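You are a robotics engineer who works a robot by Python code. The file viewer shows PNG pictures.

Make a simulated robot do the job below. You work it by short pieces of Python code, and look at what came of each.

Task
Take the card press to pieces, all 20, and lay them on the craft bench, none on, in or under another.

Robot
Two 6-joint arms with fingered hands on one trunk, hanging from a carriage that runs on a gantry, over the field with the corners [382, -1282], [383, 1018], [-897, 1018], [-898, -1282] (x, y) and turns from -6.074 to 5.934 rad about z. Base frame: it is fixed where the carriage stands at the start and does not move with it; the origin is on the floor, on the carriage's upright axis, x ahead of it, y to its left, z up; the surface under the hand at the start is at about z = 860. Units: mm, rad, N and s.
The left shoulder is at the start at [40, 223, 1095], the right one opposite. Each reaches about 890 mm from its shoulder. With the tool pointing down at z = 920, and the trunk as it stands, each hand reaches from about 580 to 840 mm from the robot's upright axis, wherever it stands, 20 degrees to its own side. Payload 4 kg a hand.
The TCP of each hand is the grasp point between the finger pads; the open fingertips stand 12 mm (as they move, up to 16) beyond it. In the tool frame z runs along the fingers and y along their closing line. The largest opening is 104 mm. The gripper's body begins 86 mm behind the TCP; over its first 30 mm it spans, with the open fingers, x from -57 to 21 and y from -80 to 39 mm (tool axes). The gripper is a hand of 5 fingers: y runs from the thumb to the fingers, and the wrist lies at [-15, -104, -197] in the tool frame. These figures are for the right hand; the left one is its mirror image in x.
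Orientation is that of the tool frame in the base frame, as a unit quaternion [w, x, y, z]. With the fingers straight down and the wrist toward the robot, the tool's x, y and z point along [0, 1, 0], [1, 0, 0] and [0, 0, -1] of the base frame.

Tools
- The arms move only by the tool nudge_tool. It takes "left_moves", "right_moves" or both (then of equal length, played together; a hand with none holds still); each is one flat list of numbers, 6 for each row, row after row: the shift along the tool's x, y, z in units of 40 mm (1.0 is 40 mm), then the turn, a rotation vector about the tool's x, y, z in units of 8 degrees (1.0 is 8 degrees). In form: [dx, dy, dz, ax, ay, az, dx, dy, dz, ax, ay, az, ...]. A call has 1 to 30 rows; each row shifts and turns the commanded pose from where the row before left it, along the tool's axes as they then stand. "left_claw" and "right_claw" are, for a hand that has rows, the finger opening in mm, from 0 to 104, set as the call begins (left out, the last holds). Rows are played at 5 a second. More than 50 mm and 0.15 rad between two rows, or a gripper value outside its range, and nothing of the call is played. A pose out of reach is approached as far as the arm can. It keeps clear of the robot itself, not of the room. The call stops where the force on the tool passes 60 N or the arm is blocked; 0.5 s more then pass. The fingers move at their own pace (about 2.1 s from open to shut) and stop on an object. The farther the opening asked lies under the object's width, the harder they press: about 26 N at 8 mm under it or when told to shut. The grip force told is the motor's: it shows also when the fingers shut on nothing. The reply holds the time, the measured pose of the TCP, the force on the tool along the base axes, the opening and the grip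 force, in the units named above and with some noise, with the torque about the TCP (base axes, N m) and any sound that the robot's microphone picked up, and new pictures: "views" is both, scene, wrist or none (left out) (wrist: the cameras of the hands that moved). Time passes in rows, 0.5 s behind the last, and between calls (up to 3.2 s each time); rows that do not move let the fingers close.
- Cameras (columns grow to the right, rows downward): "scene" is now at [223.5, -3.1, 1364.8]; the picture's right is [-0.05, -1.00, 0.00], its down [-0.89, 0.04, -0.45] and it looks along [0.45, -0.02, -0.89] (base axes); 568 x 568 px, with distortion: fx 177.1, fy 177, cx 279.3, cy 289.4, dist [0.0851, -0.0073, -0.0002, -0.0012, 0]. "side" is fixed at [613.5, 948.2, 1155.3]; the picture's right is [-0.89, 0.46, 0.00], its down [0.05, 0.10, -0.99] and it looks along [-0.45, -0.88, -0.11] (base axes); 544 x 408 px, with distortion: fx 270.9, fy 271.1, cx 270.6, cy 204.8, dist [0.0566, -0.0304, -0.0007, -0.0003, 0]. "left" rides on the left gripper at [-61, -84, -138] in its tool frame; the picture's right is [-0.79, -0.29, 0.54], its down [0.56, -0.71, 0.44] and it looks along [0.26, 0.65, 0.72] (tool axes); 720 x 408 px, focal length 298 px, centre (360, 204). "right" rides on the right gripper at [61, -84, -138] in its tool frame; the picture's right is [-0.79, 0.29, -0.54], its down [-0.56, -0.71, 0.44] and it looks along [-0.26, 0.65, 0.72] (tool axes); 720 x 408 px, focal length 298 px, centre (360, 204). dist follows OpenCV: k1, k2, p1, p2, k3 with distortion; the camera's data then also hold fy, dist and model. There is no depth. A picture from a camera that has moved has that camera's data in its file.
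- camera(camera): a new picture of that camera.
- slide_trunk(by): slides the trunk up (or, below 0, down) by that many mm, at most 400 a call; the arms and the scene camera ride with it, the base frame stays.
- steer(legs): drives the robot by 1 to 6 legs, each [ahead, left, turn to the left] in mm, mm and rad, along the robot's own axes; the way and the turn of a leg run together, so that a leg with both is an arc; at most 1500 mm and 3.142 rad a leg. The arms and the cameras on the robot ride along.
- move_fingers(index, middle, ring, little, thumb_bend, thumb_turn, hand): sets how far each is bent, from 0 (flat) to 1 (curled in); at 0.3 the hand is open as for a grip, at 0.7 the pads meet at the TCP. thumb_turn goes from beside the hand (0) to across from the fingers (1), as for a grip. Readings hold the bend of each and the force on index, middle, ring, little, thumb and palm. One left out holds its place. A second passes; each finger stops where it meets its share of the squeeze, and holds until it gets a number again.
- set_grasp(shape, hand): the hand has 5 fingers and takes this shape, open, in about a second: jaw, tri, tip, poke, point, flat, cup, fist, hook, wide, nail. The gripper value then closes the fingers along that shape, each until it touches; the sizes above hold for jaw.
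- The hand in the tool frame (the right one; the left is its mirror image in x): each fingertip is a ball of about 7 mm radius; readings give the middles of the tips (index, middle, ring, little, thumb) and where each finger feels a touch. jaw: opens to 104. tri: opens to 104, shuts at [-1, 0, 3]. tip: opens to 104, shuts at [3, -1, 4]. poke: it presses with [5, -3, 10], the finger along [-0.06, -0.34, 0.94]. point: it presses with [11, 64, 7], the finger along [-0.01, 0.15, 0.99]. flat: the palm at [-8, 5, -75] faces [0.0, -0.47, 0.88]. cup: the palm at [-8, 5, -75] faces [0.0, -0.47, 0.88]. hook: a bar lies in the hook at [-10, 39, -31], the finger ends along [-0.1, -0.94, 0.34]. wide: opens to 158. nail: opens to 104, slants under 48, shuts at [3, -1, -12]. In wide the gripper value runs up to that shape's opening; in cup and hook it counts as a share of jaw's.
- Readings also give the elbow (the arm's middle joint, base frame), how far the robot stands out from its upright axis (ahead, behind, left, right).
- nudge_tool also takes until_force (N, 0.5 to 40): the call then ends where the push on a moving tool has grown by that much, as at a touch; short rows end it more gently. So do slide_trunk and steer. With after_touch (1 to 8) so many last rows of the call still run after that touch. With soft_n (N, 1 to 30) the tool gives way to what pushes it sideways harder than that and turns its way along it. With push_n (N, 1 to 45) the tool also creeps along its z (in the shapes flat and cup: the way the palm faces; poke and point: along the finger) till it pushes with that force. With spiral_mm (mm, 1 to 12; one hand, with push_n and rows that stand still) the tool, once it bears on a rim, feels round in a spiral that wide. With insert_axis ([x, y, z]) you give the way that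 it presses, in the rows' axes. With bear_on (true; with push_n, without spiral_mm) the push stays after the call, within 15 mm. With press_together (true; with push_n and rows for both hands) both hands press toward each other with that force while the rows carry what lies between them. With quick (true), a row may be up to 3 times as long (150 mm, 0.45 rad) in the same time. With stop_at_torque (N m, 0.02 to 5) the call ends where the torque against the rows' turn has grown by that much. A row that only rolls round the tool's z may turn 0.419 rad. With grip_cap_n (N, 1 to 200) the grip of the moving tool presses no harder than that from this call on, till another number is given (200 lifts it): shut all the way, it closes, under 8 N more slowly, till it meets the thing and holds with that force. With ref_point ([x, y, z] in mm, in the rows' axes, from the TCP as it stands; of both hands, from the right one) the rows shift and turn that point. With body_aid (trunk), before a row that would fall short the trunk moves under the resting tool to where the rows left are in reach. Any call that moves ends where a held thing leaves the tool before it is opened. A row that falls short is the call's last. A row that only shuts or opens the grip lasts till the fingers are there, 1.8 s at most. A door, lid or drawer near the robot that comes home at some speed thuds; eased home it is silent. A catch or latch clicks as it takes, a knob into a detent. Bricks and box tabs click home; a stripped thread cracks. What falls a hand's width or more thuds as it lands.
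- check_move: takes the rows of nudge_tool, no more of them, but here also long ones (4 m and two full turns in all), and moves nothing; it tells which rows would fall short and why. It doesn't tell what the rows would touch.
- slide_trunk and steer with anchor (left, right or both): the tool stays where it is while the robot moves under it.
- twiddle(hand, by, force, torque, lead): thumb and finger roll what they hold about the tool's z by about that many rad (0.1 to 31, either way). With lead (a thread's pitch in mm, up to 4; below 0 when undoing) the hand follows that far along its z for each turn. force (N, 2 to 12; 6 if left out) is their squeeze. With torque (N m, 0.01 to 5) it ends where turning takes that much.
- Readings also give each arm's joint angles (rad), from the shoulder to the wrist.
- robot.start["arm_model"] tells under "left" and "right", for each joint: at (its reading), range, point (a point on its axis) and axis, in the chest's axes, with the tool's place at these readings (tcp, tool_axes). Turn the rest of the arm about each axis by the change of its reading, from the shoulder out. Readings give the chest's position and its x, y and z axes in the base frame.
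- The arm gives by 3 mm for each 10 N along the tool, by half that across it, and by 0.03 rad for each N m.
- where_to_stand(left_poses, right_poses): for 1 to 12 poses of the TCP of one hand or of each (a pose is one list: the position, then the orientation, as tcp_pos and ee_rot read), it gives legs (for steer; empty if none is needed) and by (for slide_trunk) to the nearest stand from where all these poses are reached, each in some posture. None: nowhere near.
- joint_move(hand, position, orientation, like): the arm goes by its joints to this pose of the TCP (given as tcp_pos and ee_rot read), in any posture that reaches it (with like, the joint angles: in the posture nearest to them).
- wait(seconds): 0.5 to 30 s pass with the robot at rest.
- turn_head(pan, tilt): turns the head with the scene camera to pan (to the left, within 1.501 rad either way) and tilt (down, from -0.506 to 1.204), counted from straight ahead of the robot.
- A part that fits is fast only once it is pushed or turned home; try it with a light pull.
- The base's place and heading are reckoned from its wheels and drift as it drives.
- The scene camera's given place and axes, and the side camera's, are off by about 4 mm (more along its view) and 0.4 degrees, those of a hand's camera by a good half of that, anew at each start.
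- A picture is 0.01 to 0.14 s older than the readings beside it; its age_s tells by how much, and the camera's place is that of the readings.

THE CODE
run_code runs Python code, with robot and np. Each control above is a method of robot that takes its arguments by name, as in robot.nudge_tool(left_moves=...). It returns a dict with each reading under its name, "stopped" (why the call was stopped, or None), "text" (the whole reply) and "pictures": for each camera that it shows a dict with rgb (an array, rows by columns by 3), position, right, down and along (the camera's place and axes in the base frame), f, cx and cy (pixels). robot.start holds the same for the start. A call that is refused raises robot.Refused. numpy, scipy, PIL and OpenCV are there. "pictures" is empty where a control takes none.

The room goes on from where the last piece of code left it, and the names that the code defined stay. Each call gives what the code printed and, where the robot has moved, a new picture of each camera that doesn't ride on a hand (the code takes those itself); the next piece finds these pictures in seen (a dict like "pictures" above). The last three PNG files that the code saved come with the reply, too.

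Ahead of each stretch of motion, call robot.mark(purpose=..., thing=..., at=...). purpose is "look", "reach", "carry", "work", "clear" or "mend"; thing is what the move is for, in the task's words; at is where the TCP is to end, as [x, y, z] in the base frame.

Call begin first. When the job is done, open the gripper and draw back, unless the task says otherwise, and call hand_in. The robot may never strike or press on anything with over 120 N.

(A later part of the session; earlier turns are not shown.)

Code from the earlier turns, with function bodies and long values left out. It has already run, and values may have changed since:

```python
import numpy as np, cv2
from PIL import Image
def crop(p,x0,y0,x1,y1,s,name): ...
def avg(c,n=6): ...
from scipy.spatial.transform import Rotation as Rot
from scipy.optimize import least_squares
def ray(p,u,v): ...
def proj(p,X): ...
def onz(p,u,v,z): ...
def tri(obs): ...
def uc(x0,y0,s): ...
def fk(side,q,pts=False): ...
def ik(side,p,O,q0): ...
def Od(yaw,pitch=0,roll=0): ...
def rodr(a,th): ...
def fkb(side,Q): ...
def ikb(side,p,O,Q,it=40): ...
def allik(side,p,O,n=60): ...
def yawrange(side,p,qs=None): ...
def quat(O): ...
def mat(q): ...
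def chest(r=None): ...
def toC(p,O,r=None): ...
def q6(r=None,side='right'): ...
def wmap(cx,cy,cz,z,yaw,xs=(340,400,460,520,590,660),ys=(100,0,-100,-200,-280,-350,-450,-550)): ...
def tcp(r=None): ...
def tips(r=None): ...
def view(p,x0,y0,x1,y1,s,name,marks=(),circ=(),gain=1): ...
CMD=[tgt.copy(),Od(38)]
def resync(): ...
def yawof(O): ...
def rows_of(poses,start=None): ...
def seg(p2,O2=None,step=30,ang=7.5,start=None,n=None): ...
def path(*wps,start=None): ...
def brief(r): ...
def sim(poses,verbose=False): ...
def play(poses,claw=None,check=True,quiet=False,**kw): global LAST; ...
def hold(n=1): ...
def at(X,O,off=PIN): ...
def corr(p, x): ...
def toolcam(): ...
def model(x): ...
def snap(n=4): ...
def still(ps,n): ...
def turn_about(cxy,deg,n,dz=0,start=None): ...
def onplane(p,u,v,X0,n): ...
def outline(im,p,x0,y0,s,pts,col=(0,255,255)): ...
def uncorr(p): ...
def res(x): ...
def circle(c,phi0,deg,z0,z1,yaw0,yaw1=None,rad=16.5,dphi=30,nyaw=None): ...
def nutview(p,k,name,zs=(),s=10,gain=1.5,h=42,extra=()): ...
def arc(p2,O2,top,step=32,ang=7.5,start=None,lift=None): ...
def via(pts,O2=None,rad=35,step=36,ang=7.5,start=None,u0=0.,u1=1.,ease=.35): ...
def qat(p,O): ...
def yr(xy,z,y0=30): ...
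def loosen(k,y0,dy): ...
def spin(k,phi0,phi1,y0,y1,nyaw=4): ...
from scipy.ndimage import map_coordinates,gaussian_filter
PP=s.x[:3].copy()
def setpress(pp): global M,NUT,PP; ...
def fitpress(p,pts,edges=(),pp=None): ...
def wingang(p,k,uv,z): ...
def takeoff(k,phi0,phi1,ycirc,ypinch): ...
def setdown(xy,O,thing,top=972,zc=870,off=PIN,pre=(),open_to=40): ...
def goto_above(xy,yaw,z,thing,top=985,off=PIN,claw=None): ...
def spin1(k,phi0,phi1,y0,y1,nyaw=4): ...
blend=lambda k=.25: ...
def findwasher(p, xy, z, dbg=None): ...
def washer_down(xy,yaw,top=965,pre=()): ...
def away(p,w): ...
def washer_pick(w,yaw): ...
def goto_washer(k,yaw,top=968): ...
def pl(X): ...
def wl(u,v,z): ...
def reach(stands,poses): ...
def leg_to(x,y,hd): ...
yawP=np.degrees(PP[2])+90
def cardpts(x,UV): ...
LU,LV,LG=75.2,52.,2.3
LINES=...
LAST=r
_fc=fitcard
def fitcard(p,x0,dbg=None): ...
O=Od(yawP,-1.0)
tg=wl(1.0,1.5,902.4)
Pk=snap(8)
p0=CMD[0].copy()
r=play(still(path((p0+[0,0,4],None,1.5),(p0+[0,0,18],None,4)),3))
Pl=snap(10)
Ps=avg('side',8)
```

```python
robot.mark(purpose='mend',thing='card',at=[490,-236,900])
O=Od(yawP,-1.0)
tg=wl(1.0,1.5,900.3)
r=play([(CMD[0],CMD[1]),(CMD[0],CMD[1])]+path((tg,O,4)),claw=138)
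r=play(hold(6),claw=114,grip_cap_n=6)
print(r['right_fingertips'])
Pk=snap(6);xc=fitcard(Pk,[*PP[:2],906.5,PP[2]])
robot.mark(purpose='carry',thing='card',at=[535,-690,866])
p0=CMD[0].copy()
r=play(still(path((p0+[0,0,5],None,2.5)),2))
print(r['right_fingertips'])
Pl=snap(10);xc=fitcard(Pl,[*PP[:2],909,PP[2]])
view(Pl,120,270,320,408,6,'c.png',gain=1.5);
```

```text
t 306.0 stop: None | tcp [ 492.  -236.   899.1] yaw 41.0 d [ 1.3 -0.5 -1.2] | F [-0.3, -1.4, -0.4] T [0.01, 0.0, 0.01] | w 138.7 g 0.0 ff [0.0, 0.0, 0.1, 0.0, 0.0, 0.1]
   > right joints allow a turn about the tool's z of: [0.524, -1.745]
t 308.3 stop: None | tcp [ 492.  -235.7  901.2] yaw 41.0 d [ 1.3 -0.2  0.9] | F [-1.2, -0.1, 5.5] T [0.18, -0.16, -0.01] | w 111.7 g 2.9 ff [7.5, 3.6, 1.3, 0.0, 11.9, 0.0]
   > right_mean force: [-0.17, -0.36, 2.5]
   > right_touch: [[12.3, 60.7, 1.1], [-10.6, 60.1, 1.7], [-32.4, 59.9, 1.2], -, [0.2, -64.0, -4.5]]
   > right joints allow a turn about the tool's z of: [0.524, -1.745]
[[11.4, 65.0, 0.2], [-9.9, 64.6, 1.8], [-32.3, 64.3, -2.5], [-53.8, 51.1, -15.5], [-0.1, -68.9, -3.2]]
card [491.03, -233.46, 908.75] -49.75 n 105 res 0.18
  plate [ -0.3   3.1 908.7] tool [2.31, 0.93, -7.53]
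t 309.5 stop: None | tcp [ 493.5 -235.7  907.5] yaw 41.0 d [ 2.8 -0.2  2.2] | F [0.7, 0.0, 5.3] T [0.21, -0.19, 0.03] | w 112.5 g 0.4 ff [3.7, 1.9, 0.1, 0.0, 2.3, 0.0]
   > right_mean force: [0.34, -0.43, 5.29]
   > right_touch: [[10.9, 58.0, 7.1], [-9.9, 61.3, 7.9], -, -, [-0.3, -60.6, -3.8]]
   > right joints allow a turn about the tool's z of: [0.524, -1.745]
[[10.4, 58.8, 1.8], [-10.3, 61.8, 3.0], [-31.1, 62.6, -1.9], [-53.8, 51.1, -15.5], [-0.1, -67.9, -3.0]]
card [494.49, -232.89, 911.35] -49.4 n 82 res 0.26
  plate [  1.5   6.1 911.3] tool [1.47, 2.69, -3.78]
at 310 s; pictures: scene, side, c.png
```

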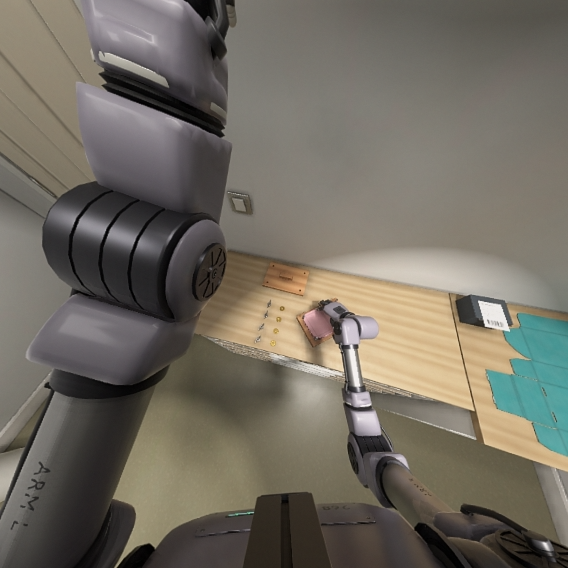

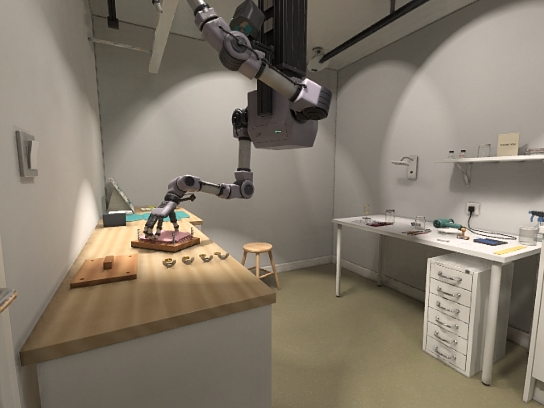

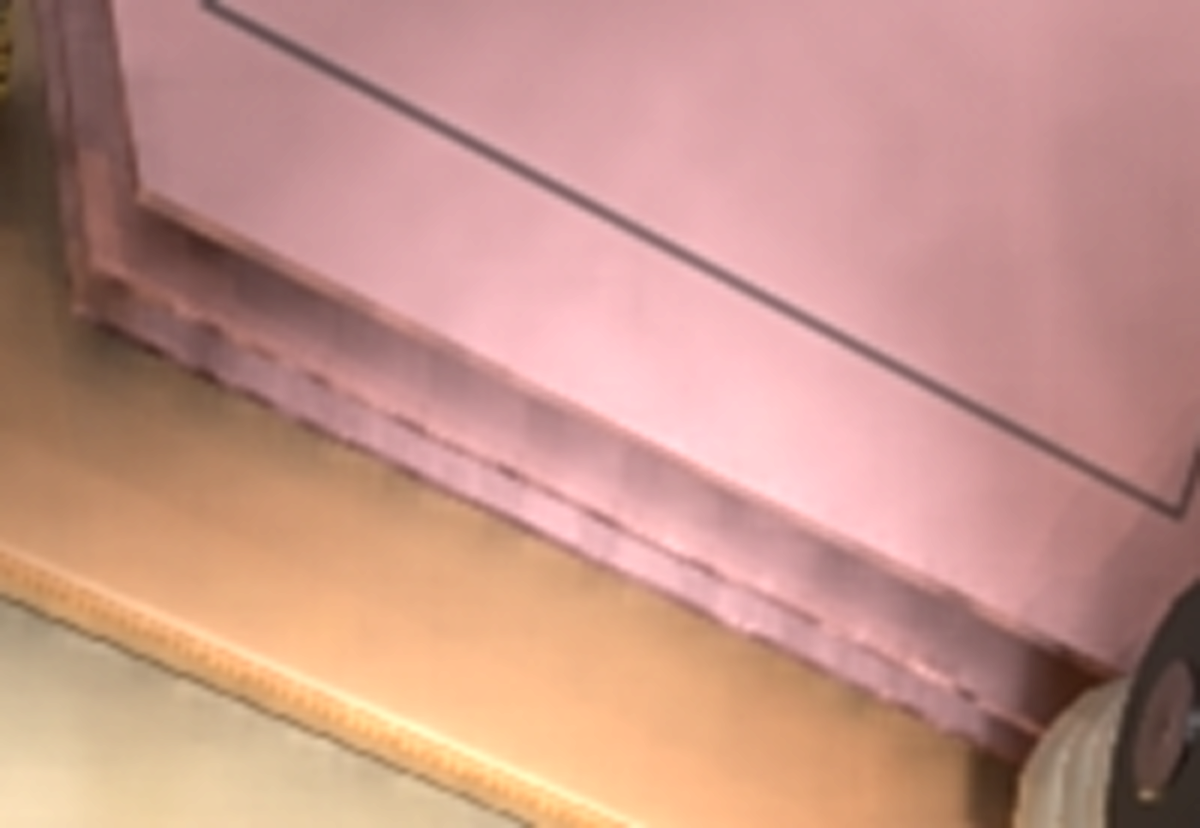

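```python
Image.fromarray(np.vstack([view(Pk,80,90,480,408,3,None,gain=1.3)])).save('a.png')
Pl=snap(12)
view(Pl,80,90,480,408,3,'b.png',gain=1.3)
Ps=avg('side',8);crop(Ps,120,205,210,260,12,'c.png')
```

```text
at 310 s; pictures: a.png, b.png, c.png
```

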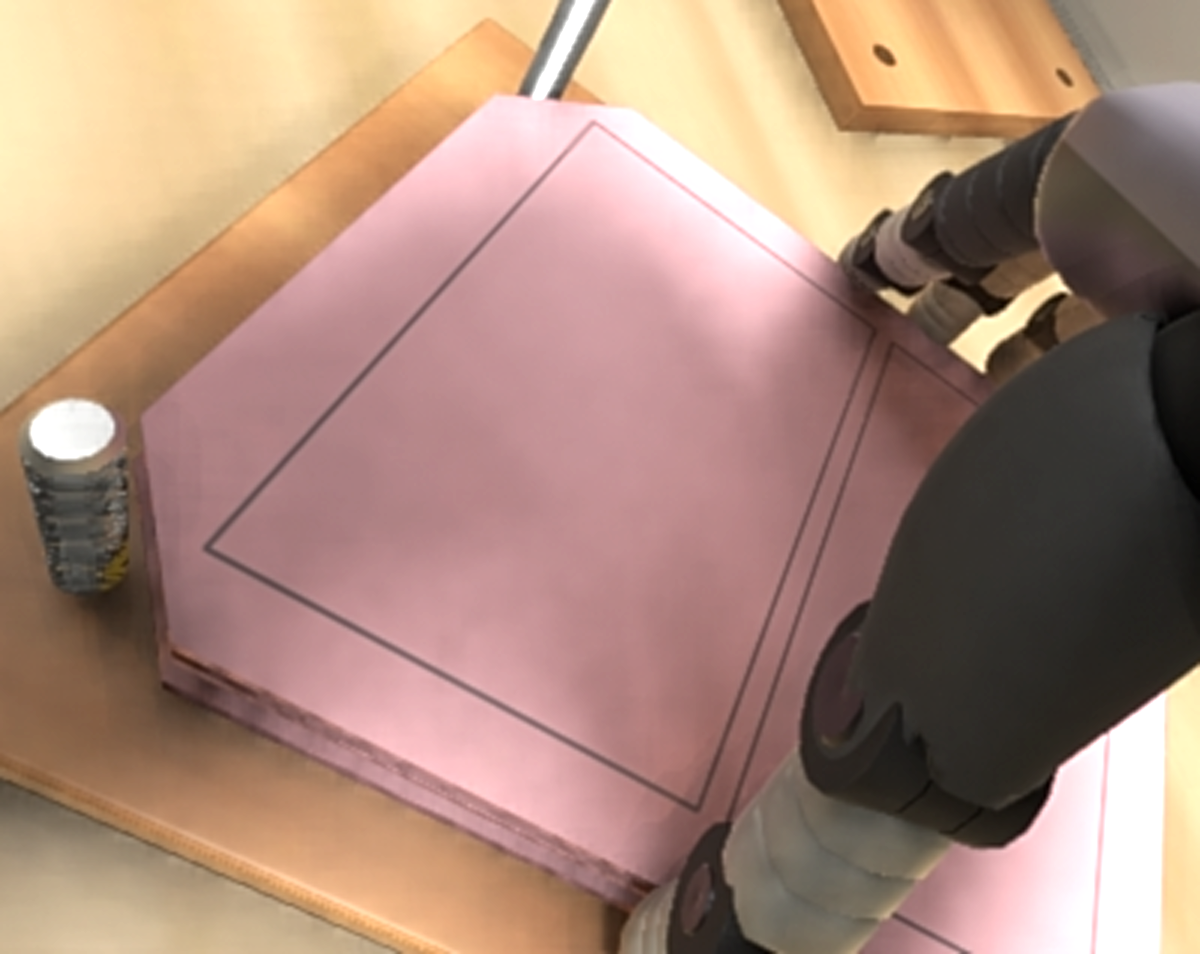

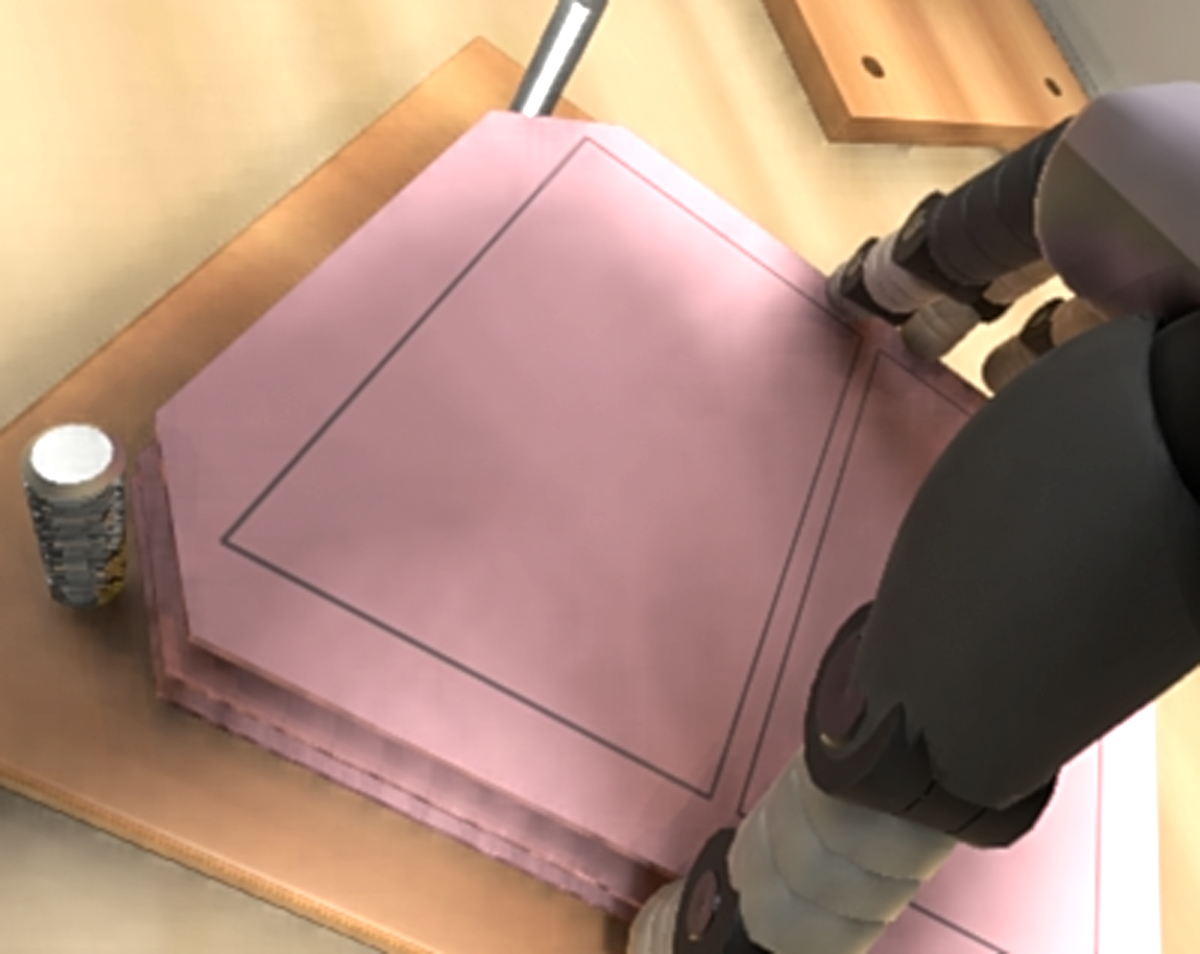

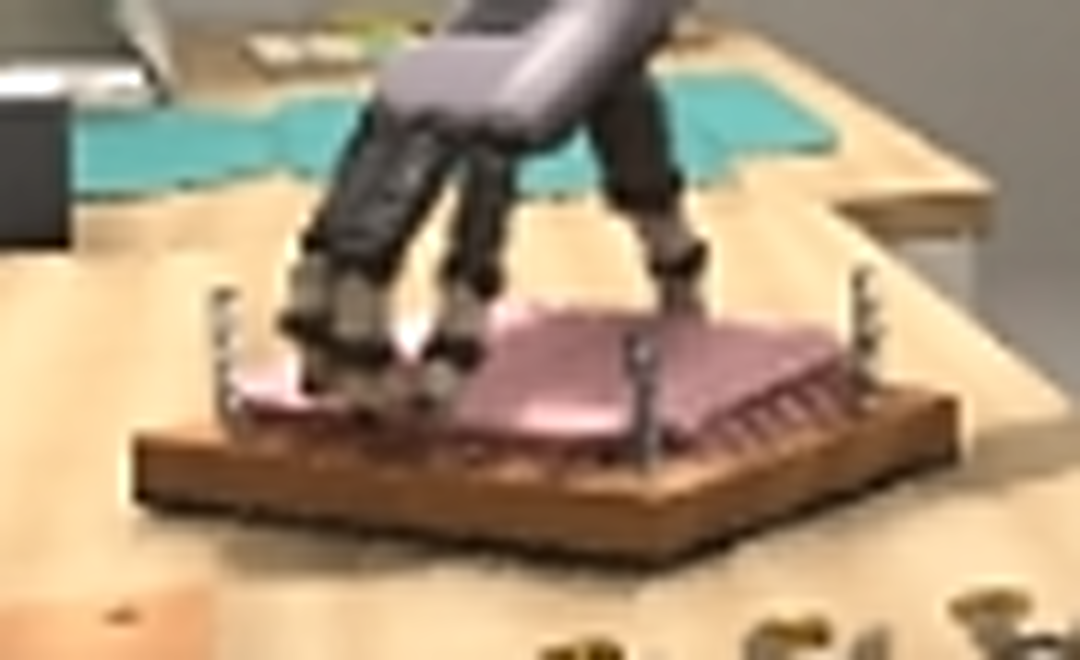

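```python
def card6(x,UV):
    Rm=Rot.from_euler('ZYX',[x[3],x[4],x[5]]).as_matrix();UV=np.array(UV,float)
    return np.c_[UV,np.zeros(len(UV))]@Rm.T+x[:3]
def fit6(p,pts,x0):
    Q=np.array([a for a,b in pts]);Wp=np.array([b for a,b in pts])
    z=least_squares(lambda x:(proj(p,card6(x,Q))-Wp).ravel(),x0,x_scale=[1,1,1,.01,.01,.01]);return z.x,z.fun
V3=uc(80,90,3)
def refine6(p,x):
    rgb=p['rgb'].astype(float);g=gaussian_filter(np.log(rgb.sum(2)+10),.6)
    pink=(rgb[...,0]>rgb[...,1]*1.08)&(rgb[...,2]>rgb[...,1]*.93)&(rgb[...,0]>55)
    for sr in (3,2,1.2):
        ob=[]
        for a,b in LINES:
            UV=np.linspace(a,b,29)[2:-2];uv=proj(p,card6(x,UV));d=uv[-1]-uv[0];d/=np.linalg.norm(d);n=np.array([-d[1],d[0]])
            for q,w in zip(UV,uv):
                if not(7<w[0]<712 and 7<w[1]<400): continue
                ss=np.arange(-sr,sr+.01,.1);pp=w+ss[:,None]*n
                f=lambda o:map_coordinates(g,[pp[:,1]+o*n[1],pp[:,0]+o*n[0]],order=3,prefilter=False)
                v=np.minimum(f(2),f(-2))-f(0);i=v.argmax();v2=(f(2)+f(-2))/2-f(0);i=np.argmax(np.where(np.abs(ss-ss[i])<.6,v2,-9))
                e1=(pp[i]+2.5*n).round().astype(int);e2=(pp[i]-2.5*n).round().astype(int)
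                if v[i]>.03 and 0<i<len(ss)-1 and pink[e1[1],e1[0]] and pink[e2[1],e2[0]]: ob.append((q,pp[i],n))
        if len(ob)<25: return x,0,9
        Q=np.array([o[0] for o in ob]);W_=np.array([o[1] for o in ob]);Nn=np.array([o[2] for o in ob])
        z=least_squares(lambda x:((proj(p,card6(x,Q))-W_)*Nn).sum(1),x,x_scale=[1,1,1,.01,.01,.01],loss='soft_l1',f_scale=.3);x=z.x
    return x,len(ob),np.median(np.abs(z.fun))
for nm,p,pts in [('grip',Pk,[((-LU,LV),V3(593,122)),((-LU,-LV),V3(207,548)),((-LG,-LV),V3(698,807)),((-LG,LV),V3(875,333)),((LG,LV),V3(891,345))]),
              ('now',Pl,[((-LU,LV),V3(586,138)),((-LU,-LV),V3(224,541)),((-LG,-LV),V3(710,797)),((-LG,LV),V3(862,340)),((LG,LV),V3(879,351))])]:
    x,f=fit6(p,pts,[*PP[:2],908,PP[2],0,0]);x,n,res_=refine6(p,x)
    print(nm,pl(x[:3]),np.degrees(x[3:]),n,round(res_,2),'edges',[pl(X) for X in card6(x,[(0,62),(0,-62),(-92,0),(92,0)])])
print([pl(t) for t in tips()])
```

```text
grip [ -0.3   2.7 908.1] [-49.8   0.   -2.2] 130 0.1 edges [array([  0.3,  64.6, 905.8]), array([ -0.9, -59.3, 910.5]), array([-92.3,   3.6, 908.2]), array([ 91.7,   1.8, 908.1])]
now [  1.4   4.9 909.8] [-49.3   0.1  -5.4] 132 0.1 edges [array([  1.5,  66.7, 903.9]), array([  1.3, -56.8, 915.6]), array([-90.6,   5.1, 909.9]), array([ 93.4,   4.8, 909.7])]
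[array([ -7.6,  62.3, 907.3]), array([ 13.1,  65.4, 906.2]), array([ 33.9,  66.1, 911.1]), array([ 56.6,  54.3, 924.4]), array([  3.3, -64.5, 908.7])]
at 310 s; pictures: none, as the robot has not moved
```

```python
robot.mark(purpose='mend',thing='card',at=[490,-236,901])
def cardnow(z0,n=5,dbg=None):
    global Pk
    Pk=snap(n)
    import io,contextlib
    with contextlib.redirect_stdout(io.StringIO()): x=fitcard(Pk,[*PP[:2],z0,PP[2]])
    if x is None: print('no fit');return None,None
    x6,nn,rs_=refine6(Pk,np.r_[x,0,0]);t,O_=tcp();e=(card6(x6,[(0,0),(0,62),(0,-62)])-t)@O_
    print('card',pl(x6[:3]),np.degrees(x6[3:]).round(2).tolist(),nn,round(rs_,2),'tool c/far/near',e.round(1).tolist())
    return x6,e
r=play([(CMD[0],CMD[1]),(CMD[0],CMD[1])]+still(path((wl(1.0,2.0,901.5),None,2)),1),claw=138)
print(r['right_fingertips'])
x6,e=cardnow(906.5)
view(Pk,80,90,480,408,3,'a.png',gain=1.3);
```

```text
t 312.2 stop: None | tcp [ 491.9 -235.7  900.6] yaw 40.8 d [ 0.8 -0.5 -0.9] | F [0.1, 0.2, 0.5] T [-0.02, -0.01, 0.01] | w 137.6 g 0.1 ff [0.0, 0.0, 0.0, 0.0, 0.1, 0.0]
   > right joints allow a turn about the tool's z of: [0.524, -1.745]
[[13.4, 74.6, -8.9], [-10.0, 76.0, -6.7], [-32.6, 75.7, -11.3], [-58.7, 69.6, -29.0], [-1.3, -76.3, -8.0]]
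card [  0.    3.1 905.8] [-49.37, -0.07, -1.09] 149 0.1 tool c/far/near [[1.9, 0.9, -5.1], [1.7, 62.9, -2.9], [2.1, -61.0, -7.4]]
at 312 s; pictures: scene, side, a.png
```

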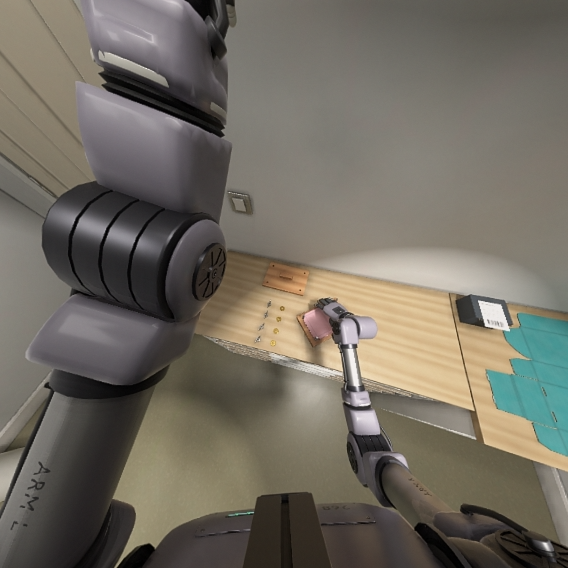

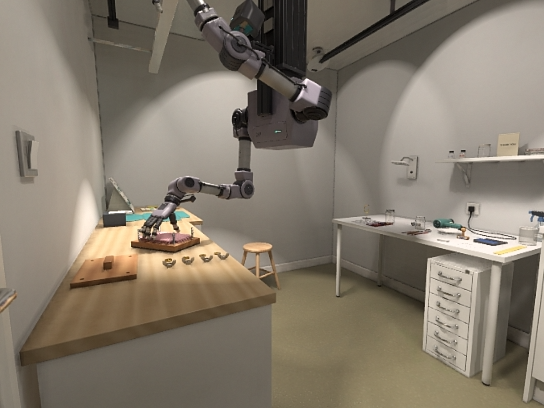

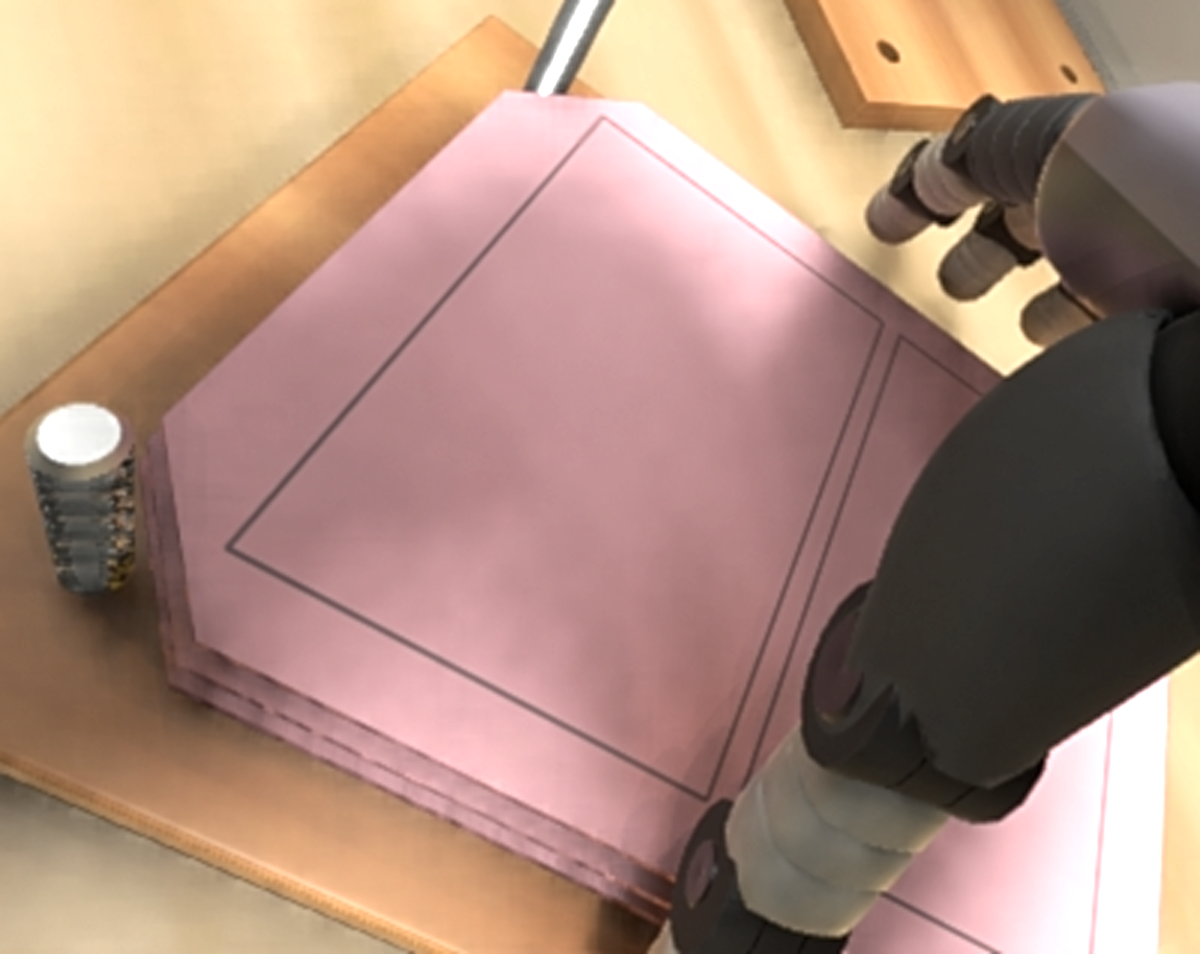

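```python
r=play(hold(5),claw=123,grip_cap_n=4.5)
print(r['right_fingertips'],r['right_bend'])
x6,e=cardnow(906.5)
view(Pk,80,90,480,408,3,'a.png',gain=1.3);
```

```text
t 314.3 stop: None | tcp [ 492.  -235.6  901. ] yaw 41.0 d [ 0.9 -0.4 -0.5] | F [-0.5, -0.1, 2.2] T [0.02, -0.03, -0.02] | w 119.6 g 1.1 ff [1.1, 0.5, 0.6, 0.0, 2.1, 0.0]
   > right_mean force: [0.04, -0.07, 0.52]
   > right_touch: [[11.9, 62.4, 0.2], [-9.3, 61.8, -0.3], [-31.7, 60.6, 0.1], -, [-0.1, -62.1, -1.9]]
   > right joints allow a turn about the tool's z of: [0.524, -1.745]
[[11.4, 66.8, -2.2], [-10.1, 67.8, -0.6], [-32.0, 65.9, -4.1], [-55.3, 56.8, -19.9], [-0.4, -69.3, -3.8]] [0.26, 0.25, 0.26, 0.29, 0.03, 0.97]
card [  0.4   1.9 905.9] [-49.32, -0.09, -1.15] 143 0.11 tool c/far/near [[1.6, -0.4, -4.9], [1.2, 61.5, -2.4], [1.9, -62.4, -7.4]]
at 314 s; pictures: scene, side, a.png
```

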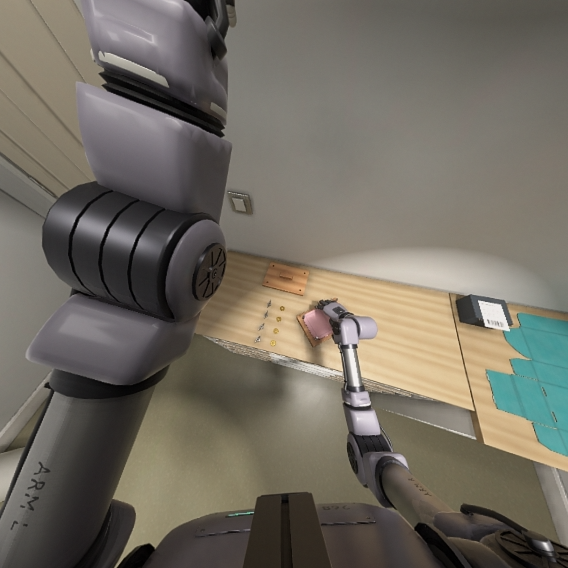

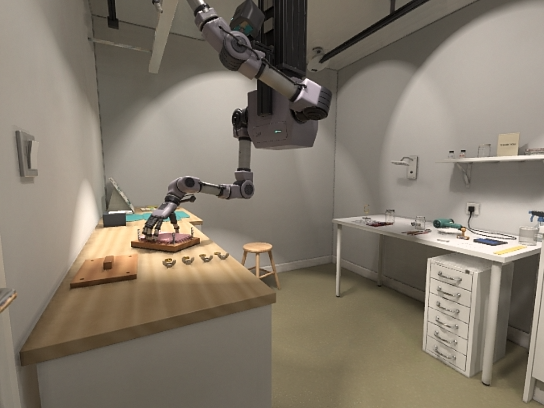

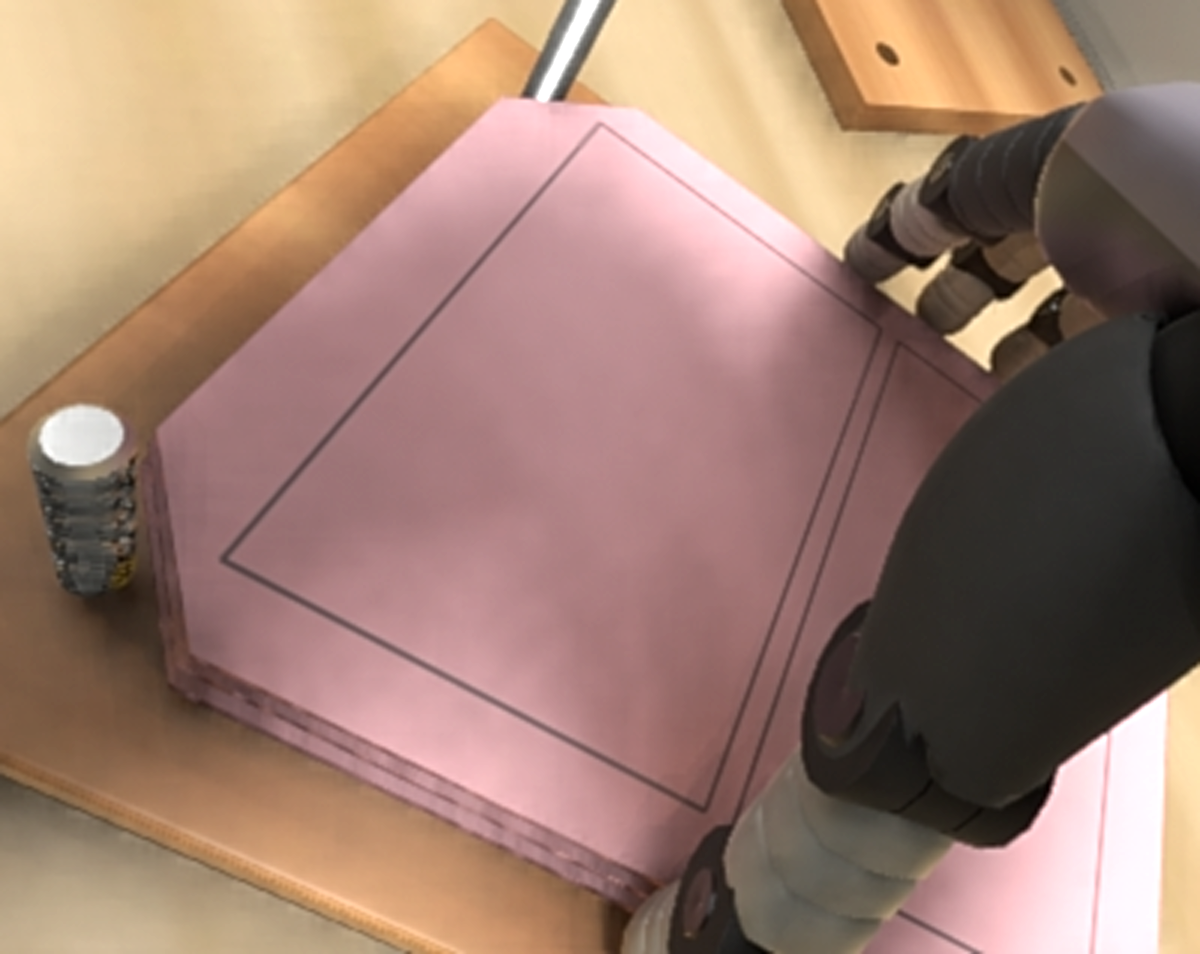

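```python
t,O_=tcp();Tp=np.array(LAST['right_fingertips'])
def slantview(p,t,O_,tip,name,L=16,h=32,s=12,angs=(-30,-15,0,15,30),sg=1):
    X=t+O_@tip;u,v=proj(p,X)[0].round().astype(int);x0,y0=max(0,u-h+8),max(0,min(v-h-5,408-2*h))
    mk=[X]+[t+O_@(tip+L*np.array([0,-sg*np.sin(np.radians(a)),-np.cos(np.radians(a))])) for a in angs]
    return view(p,x0,y0,x0+2*h,y0+2*h,s,name,marks=mk,gain=1.8)
Pk=snap(12)
i1=slantview(Pk,t,O_,Tp[0],None);i2=slantview(Pk,t,O_,Tp[4],None,L=20,h=48,s=8,sg=-1)
Image.fromarray(np.hstack([i1,i2])).save('a.png')
Ps=avg('side',12);crop(Ps,138,212,190,248,22,'b.png')
```

```text
at 314 s; pictures: a.png, b.png
```

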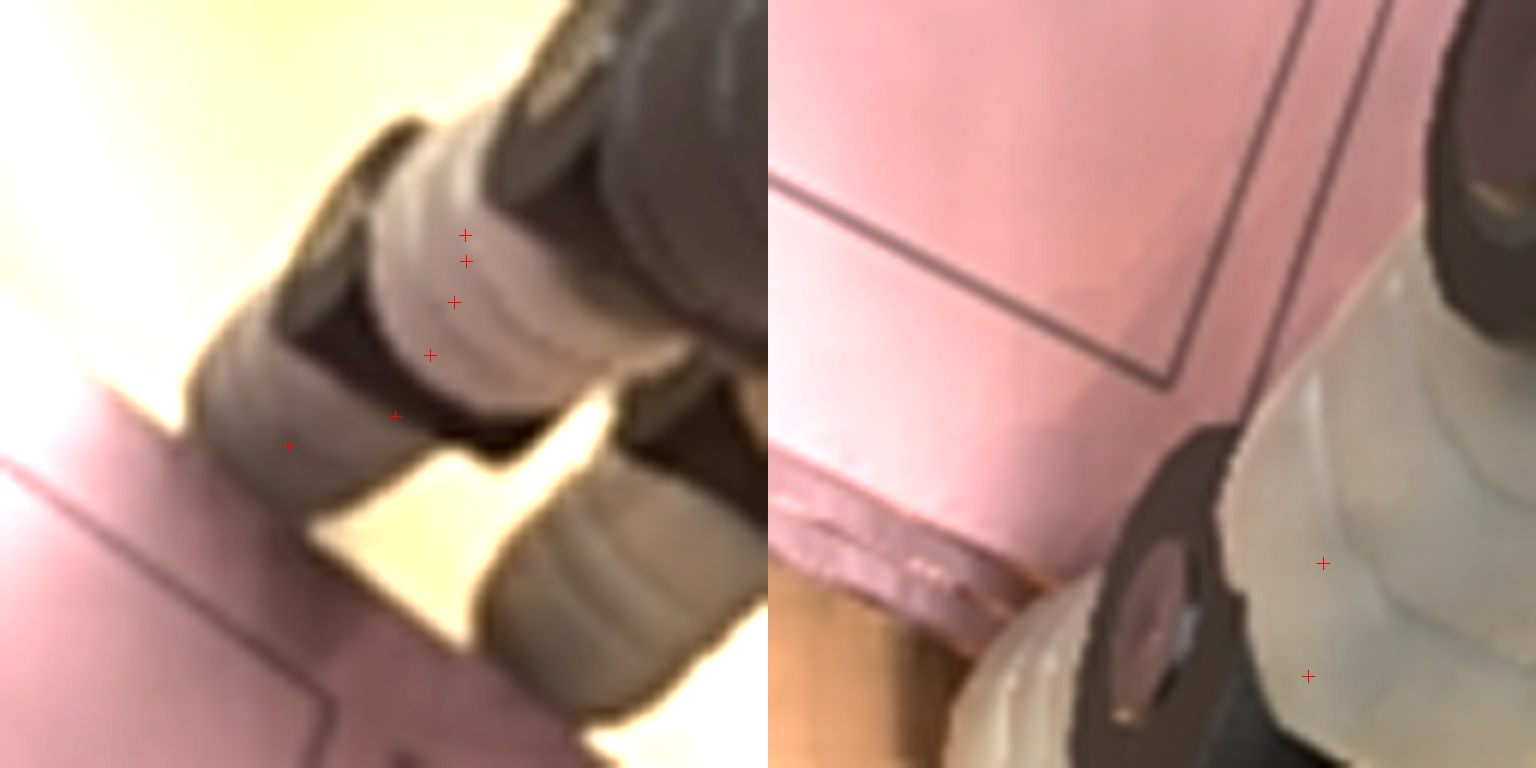

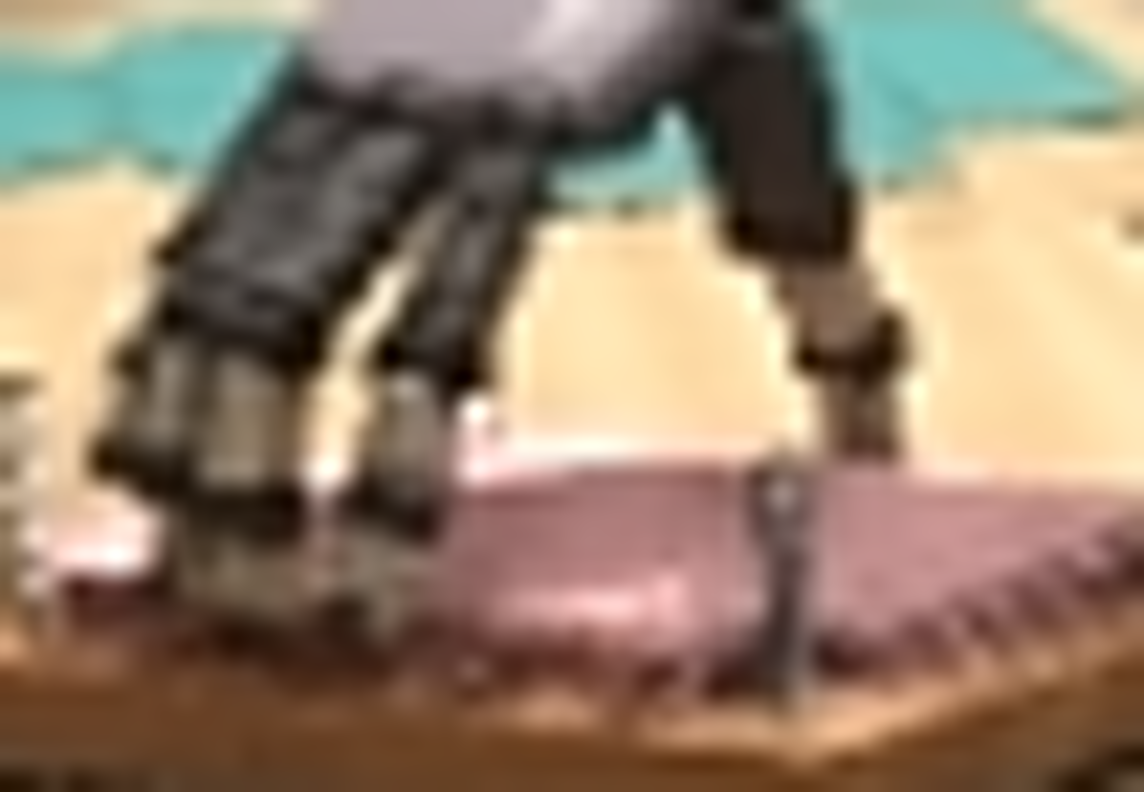

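```python
r=play([(CMD[0],CMD[1])]+still(path((CMD[0]+[0,0,-2.8],None,1.5)),1),claw=132)
r=play(hold(4),claw=123)
print(r['right_fingertips'],r['right_bend'])
x6,e=cardnow(906.5)
if r['right_finger forces'][4]>.8 and r['right_finger forces'][4]<5:
    robot.mark(purpose='carry',thing='card',at=[535,-690,866])
    r=play(still(path((CMD[0]+[0,0,9],None,3)),2))
    print(r['right_fingertips'])
    x6,e=cardnow(912)
view(Pk,80,90,480,408,3,'a.png',gain=1.3);
```

```text
t 316.0 stop: None | tcp [ 491.3 -235.9  898.5] yaw 40.8 d [ 0.2 -0.7 -0.2] | F [0.0, -0.5, 1.0] T [0.01, 0.02, 0.04] | w 133.7 g 0.0 ff [0.1, 0.1, 0.0, 0.0, 0.0, 0.0]
   > right joints allow a turn about the tool's z of: [0.524, -1.745]
t 317.7 stop: None | tcp [ 491.4 -236.2  898.5] yaw 40.8 d [ 0.3 -1.  -0.2] | F [-0.2, 0.6, 3.0] T [-0.04, 0.01, 0.0] | w 124.0 g 4.2 ff [1.6, 0.7, 0.8, 0.0, 3.5, 0.0]
   > right_mean force: [-0.12, -0.08, 1.2]
   > right_touch: [[11.7, 61.4, -2.3], [-10.2, 60.5, -1.3], [-32.4, 61.0, -3.0], -, [-0.6, -62.8, -4.8]]
   > right joints allow a turn about the tool's z of: [0.524, -1.745]
[[12.5, 66.7, -2.4], [-10.0, 67.3, -0.9], [-31.7, 66.6, -4.3], [-54.6, 56.7, -20.4], [-0.6, -69.2, -3.2]] [0.26, 0.26, 0.25, 0.28, 0.05, 0.97]
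card [  2.1   0.5 906.6] [-49.35, -0.01, -0.97] 138 0.11 tool c/far/near [[-0.2, -1.0, -8.1], [-0.4, 61.0, -5.8], [-0.0, -62.9, -10.4]]
t 319.1 stop: None | tcp [ 493.  -236.7  907.4] yaw 40.8 d [ 1.9 -1.5 -0.3] | F [1.2, 0.0, -0.4] T [0.02, -0.04, -0.03] | w 125.5 g 4.3 ff [1.3, 1.1, 0.4, 0.1, 2.7, 0.1]
   > right_mean force: [-0.29, -0.34, -0.2]
   > right_touch: [[11.6, 61.1, -2.3], [-9.4, 60.7, -0.2], [-32.0, 61.5, -2.3], -, [-0.5, -63.5, -4.0]]
   > right joints allow a turn about the tool's z of: [0.524, -1.571]
[[12.5, 66.7, -2.4], [-10.0, 67.3, -0.9], [-31.7, 66.6, -4.3], [-54.6, 56.7, -20.4], [-0.8, -69.0, -2.3]]
card [  2.    1.4 914.4] [-48.92, -1.13, -0.47] 143 0.1 tool c/far/near [[1.4, -1.0, -7.0], [1.6, 61.0, -5.3], [1.1, -62.9, -8.7]]
at 319 s; pictures: scene, side, a.png
```

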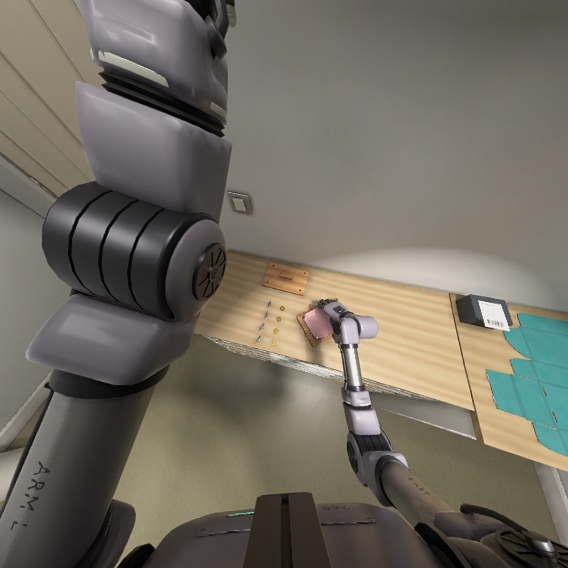

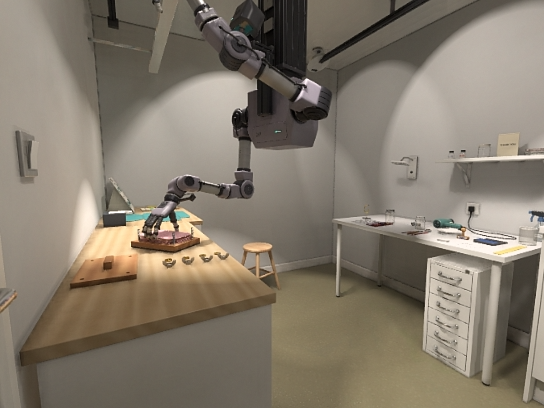

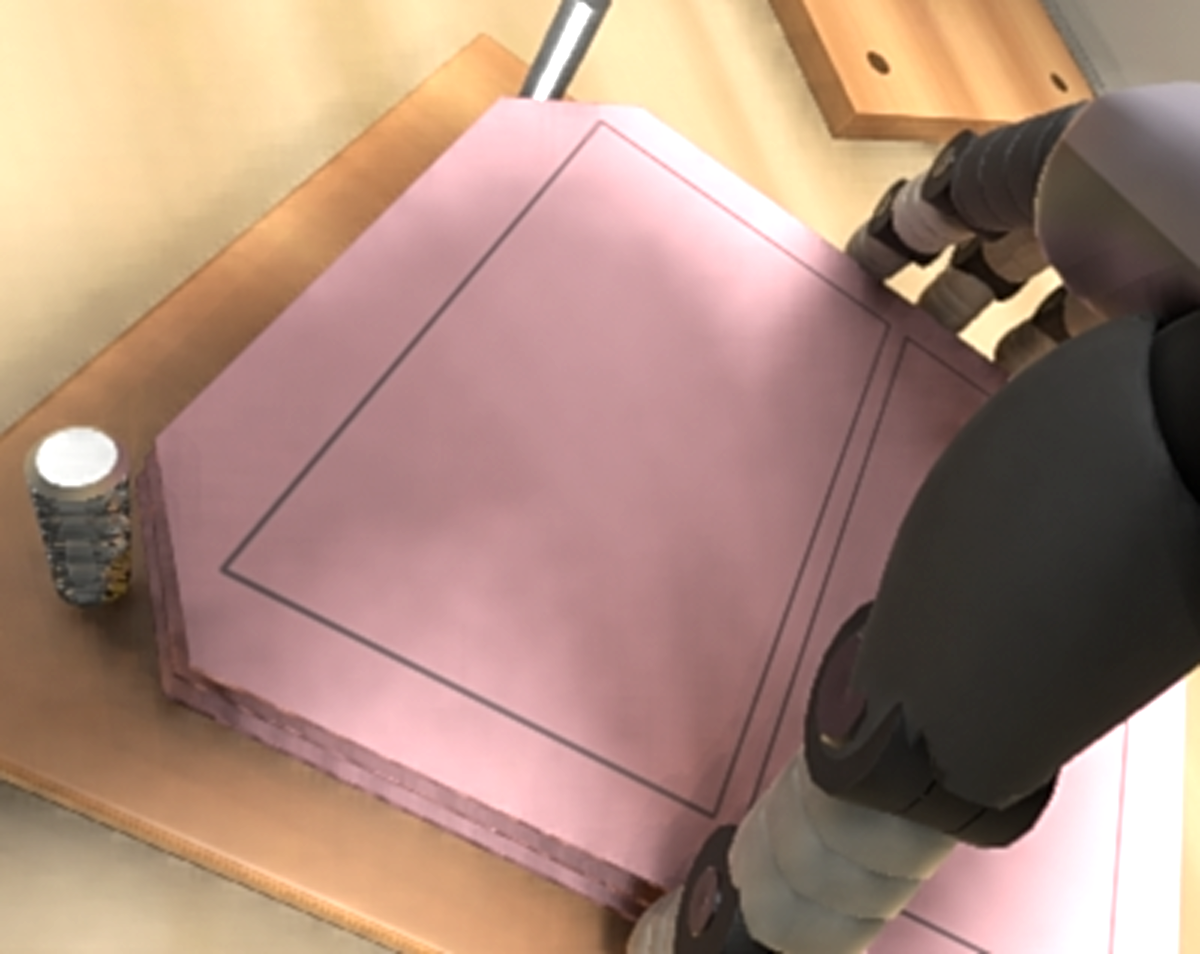

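```python
r=robot.wait(seconds=1.5);LAST=r;brief(r)
x6,e=cardnow(912,12)
view(Pk,120,270,320,408,6,'a.png',gain=1.6)
Ps=avg('side',12);crop(Ps,128,212,202,256,16,'b.png')
```

```text
t 320.6 stop: None | tcp [ 493.  -236.7  907.3] yaw 40.8 d [ 1.9 -1.5 -0.4] | F [-0.4, 0.8, 0.3] T [-0.02, 0.02, 0.01] | w 123.7 g 3.5 ff [0.6, 0.9, 0.5, 0.1, 1.9, 0.0]
   > right_mean force: [-0.02, 0.11, -0.24]
   > right_touch: [[12.6, 60.7, -2.6], [-10.0, 61.1, -1.1], [-31.5, 61.2, -2.4], -, [-0.1, -63.0, -4.2]]
card [  1.5   1.6 914.5] [-49.35, -0.1, -0.57] 142 0.1 tool c/far/near [[1.9, -0.7, -7.3], [1.7, 61.2, -5.4], [2.1, -62.7, -9.1]]
at 321 s; pictures: scene, side, a.png, b.png
```

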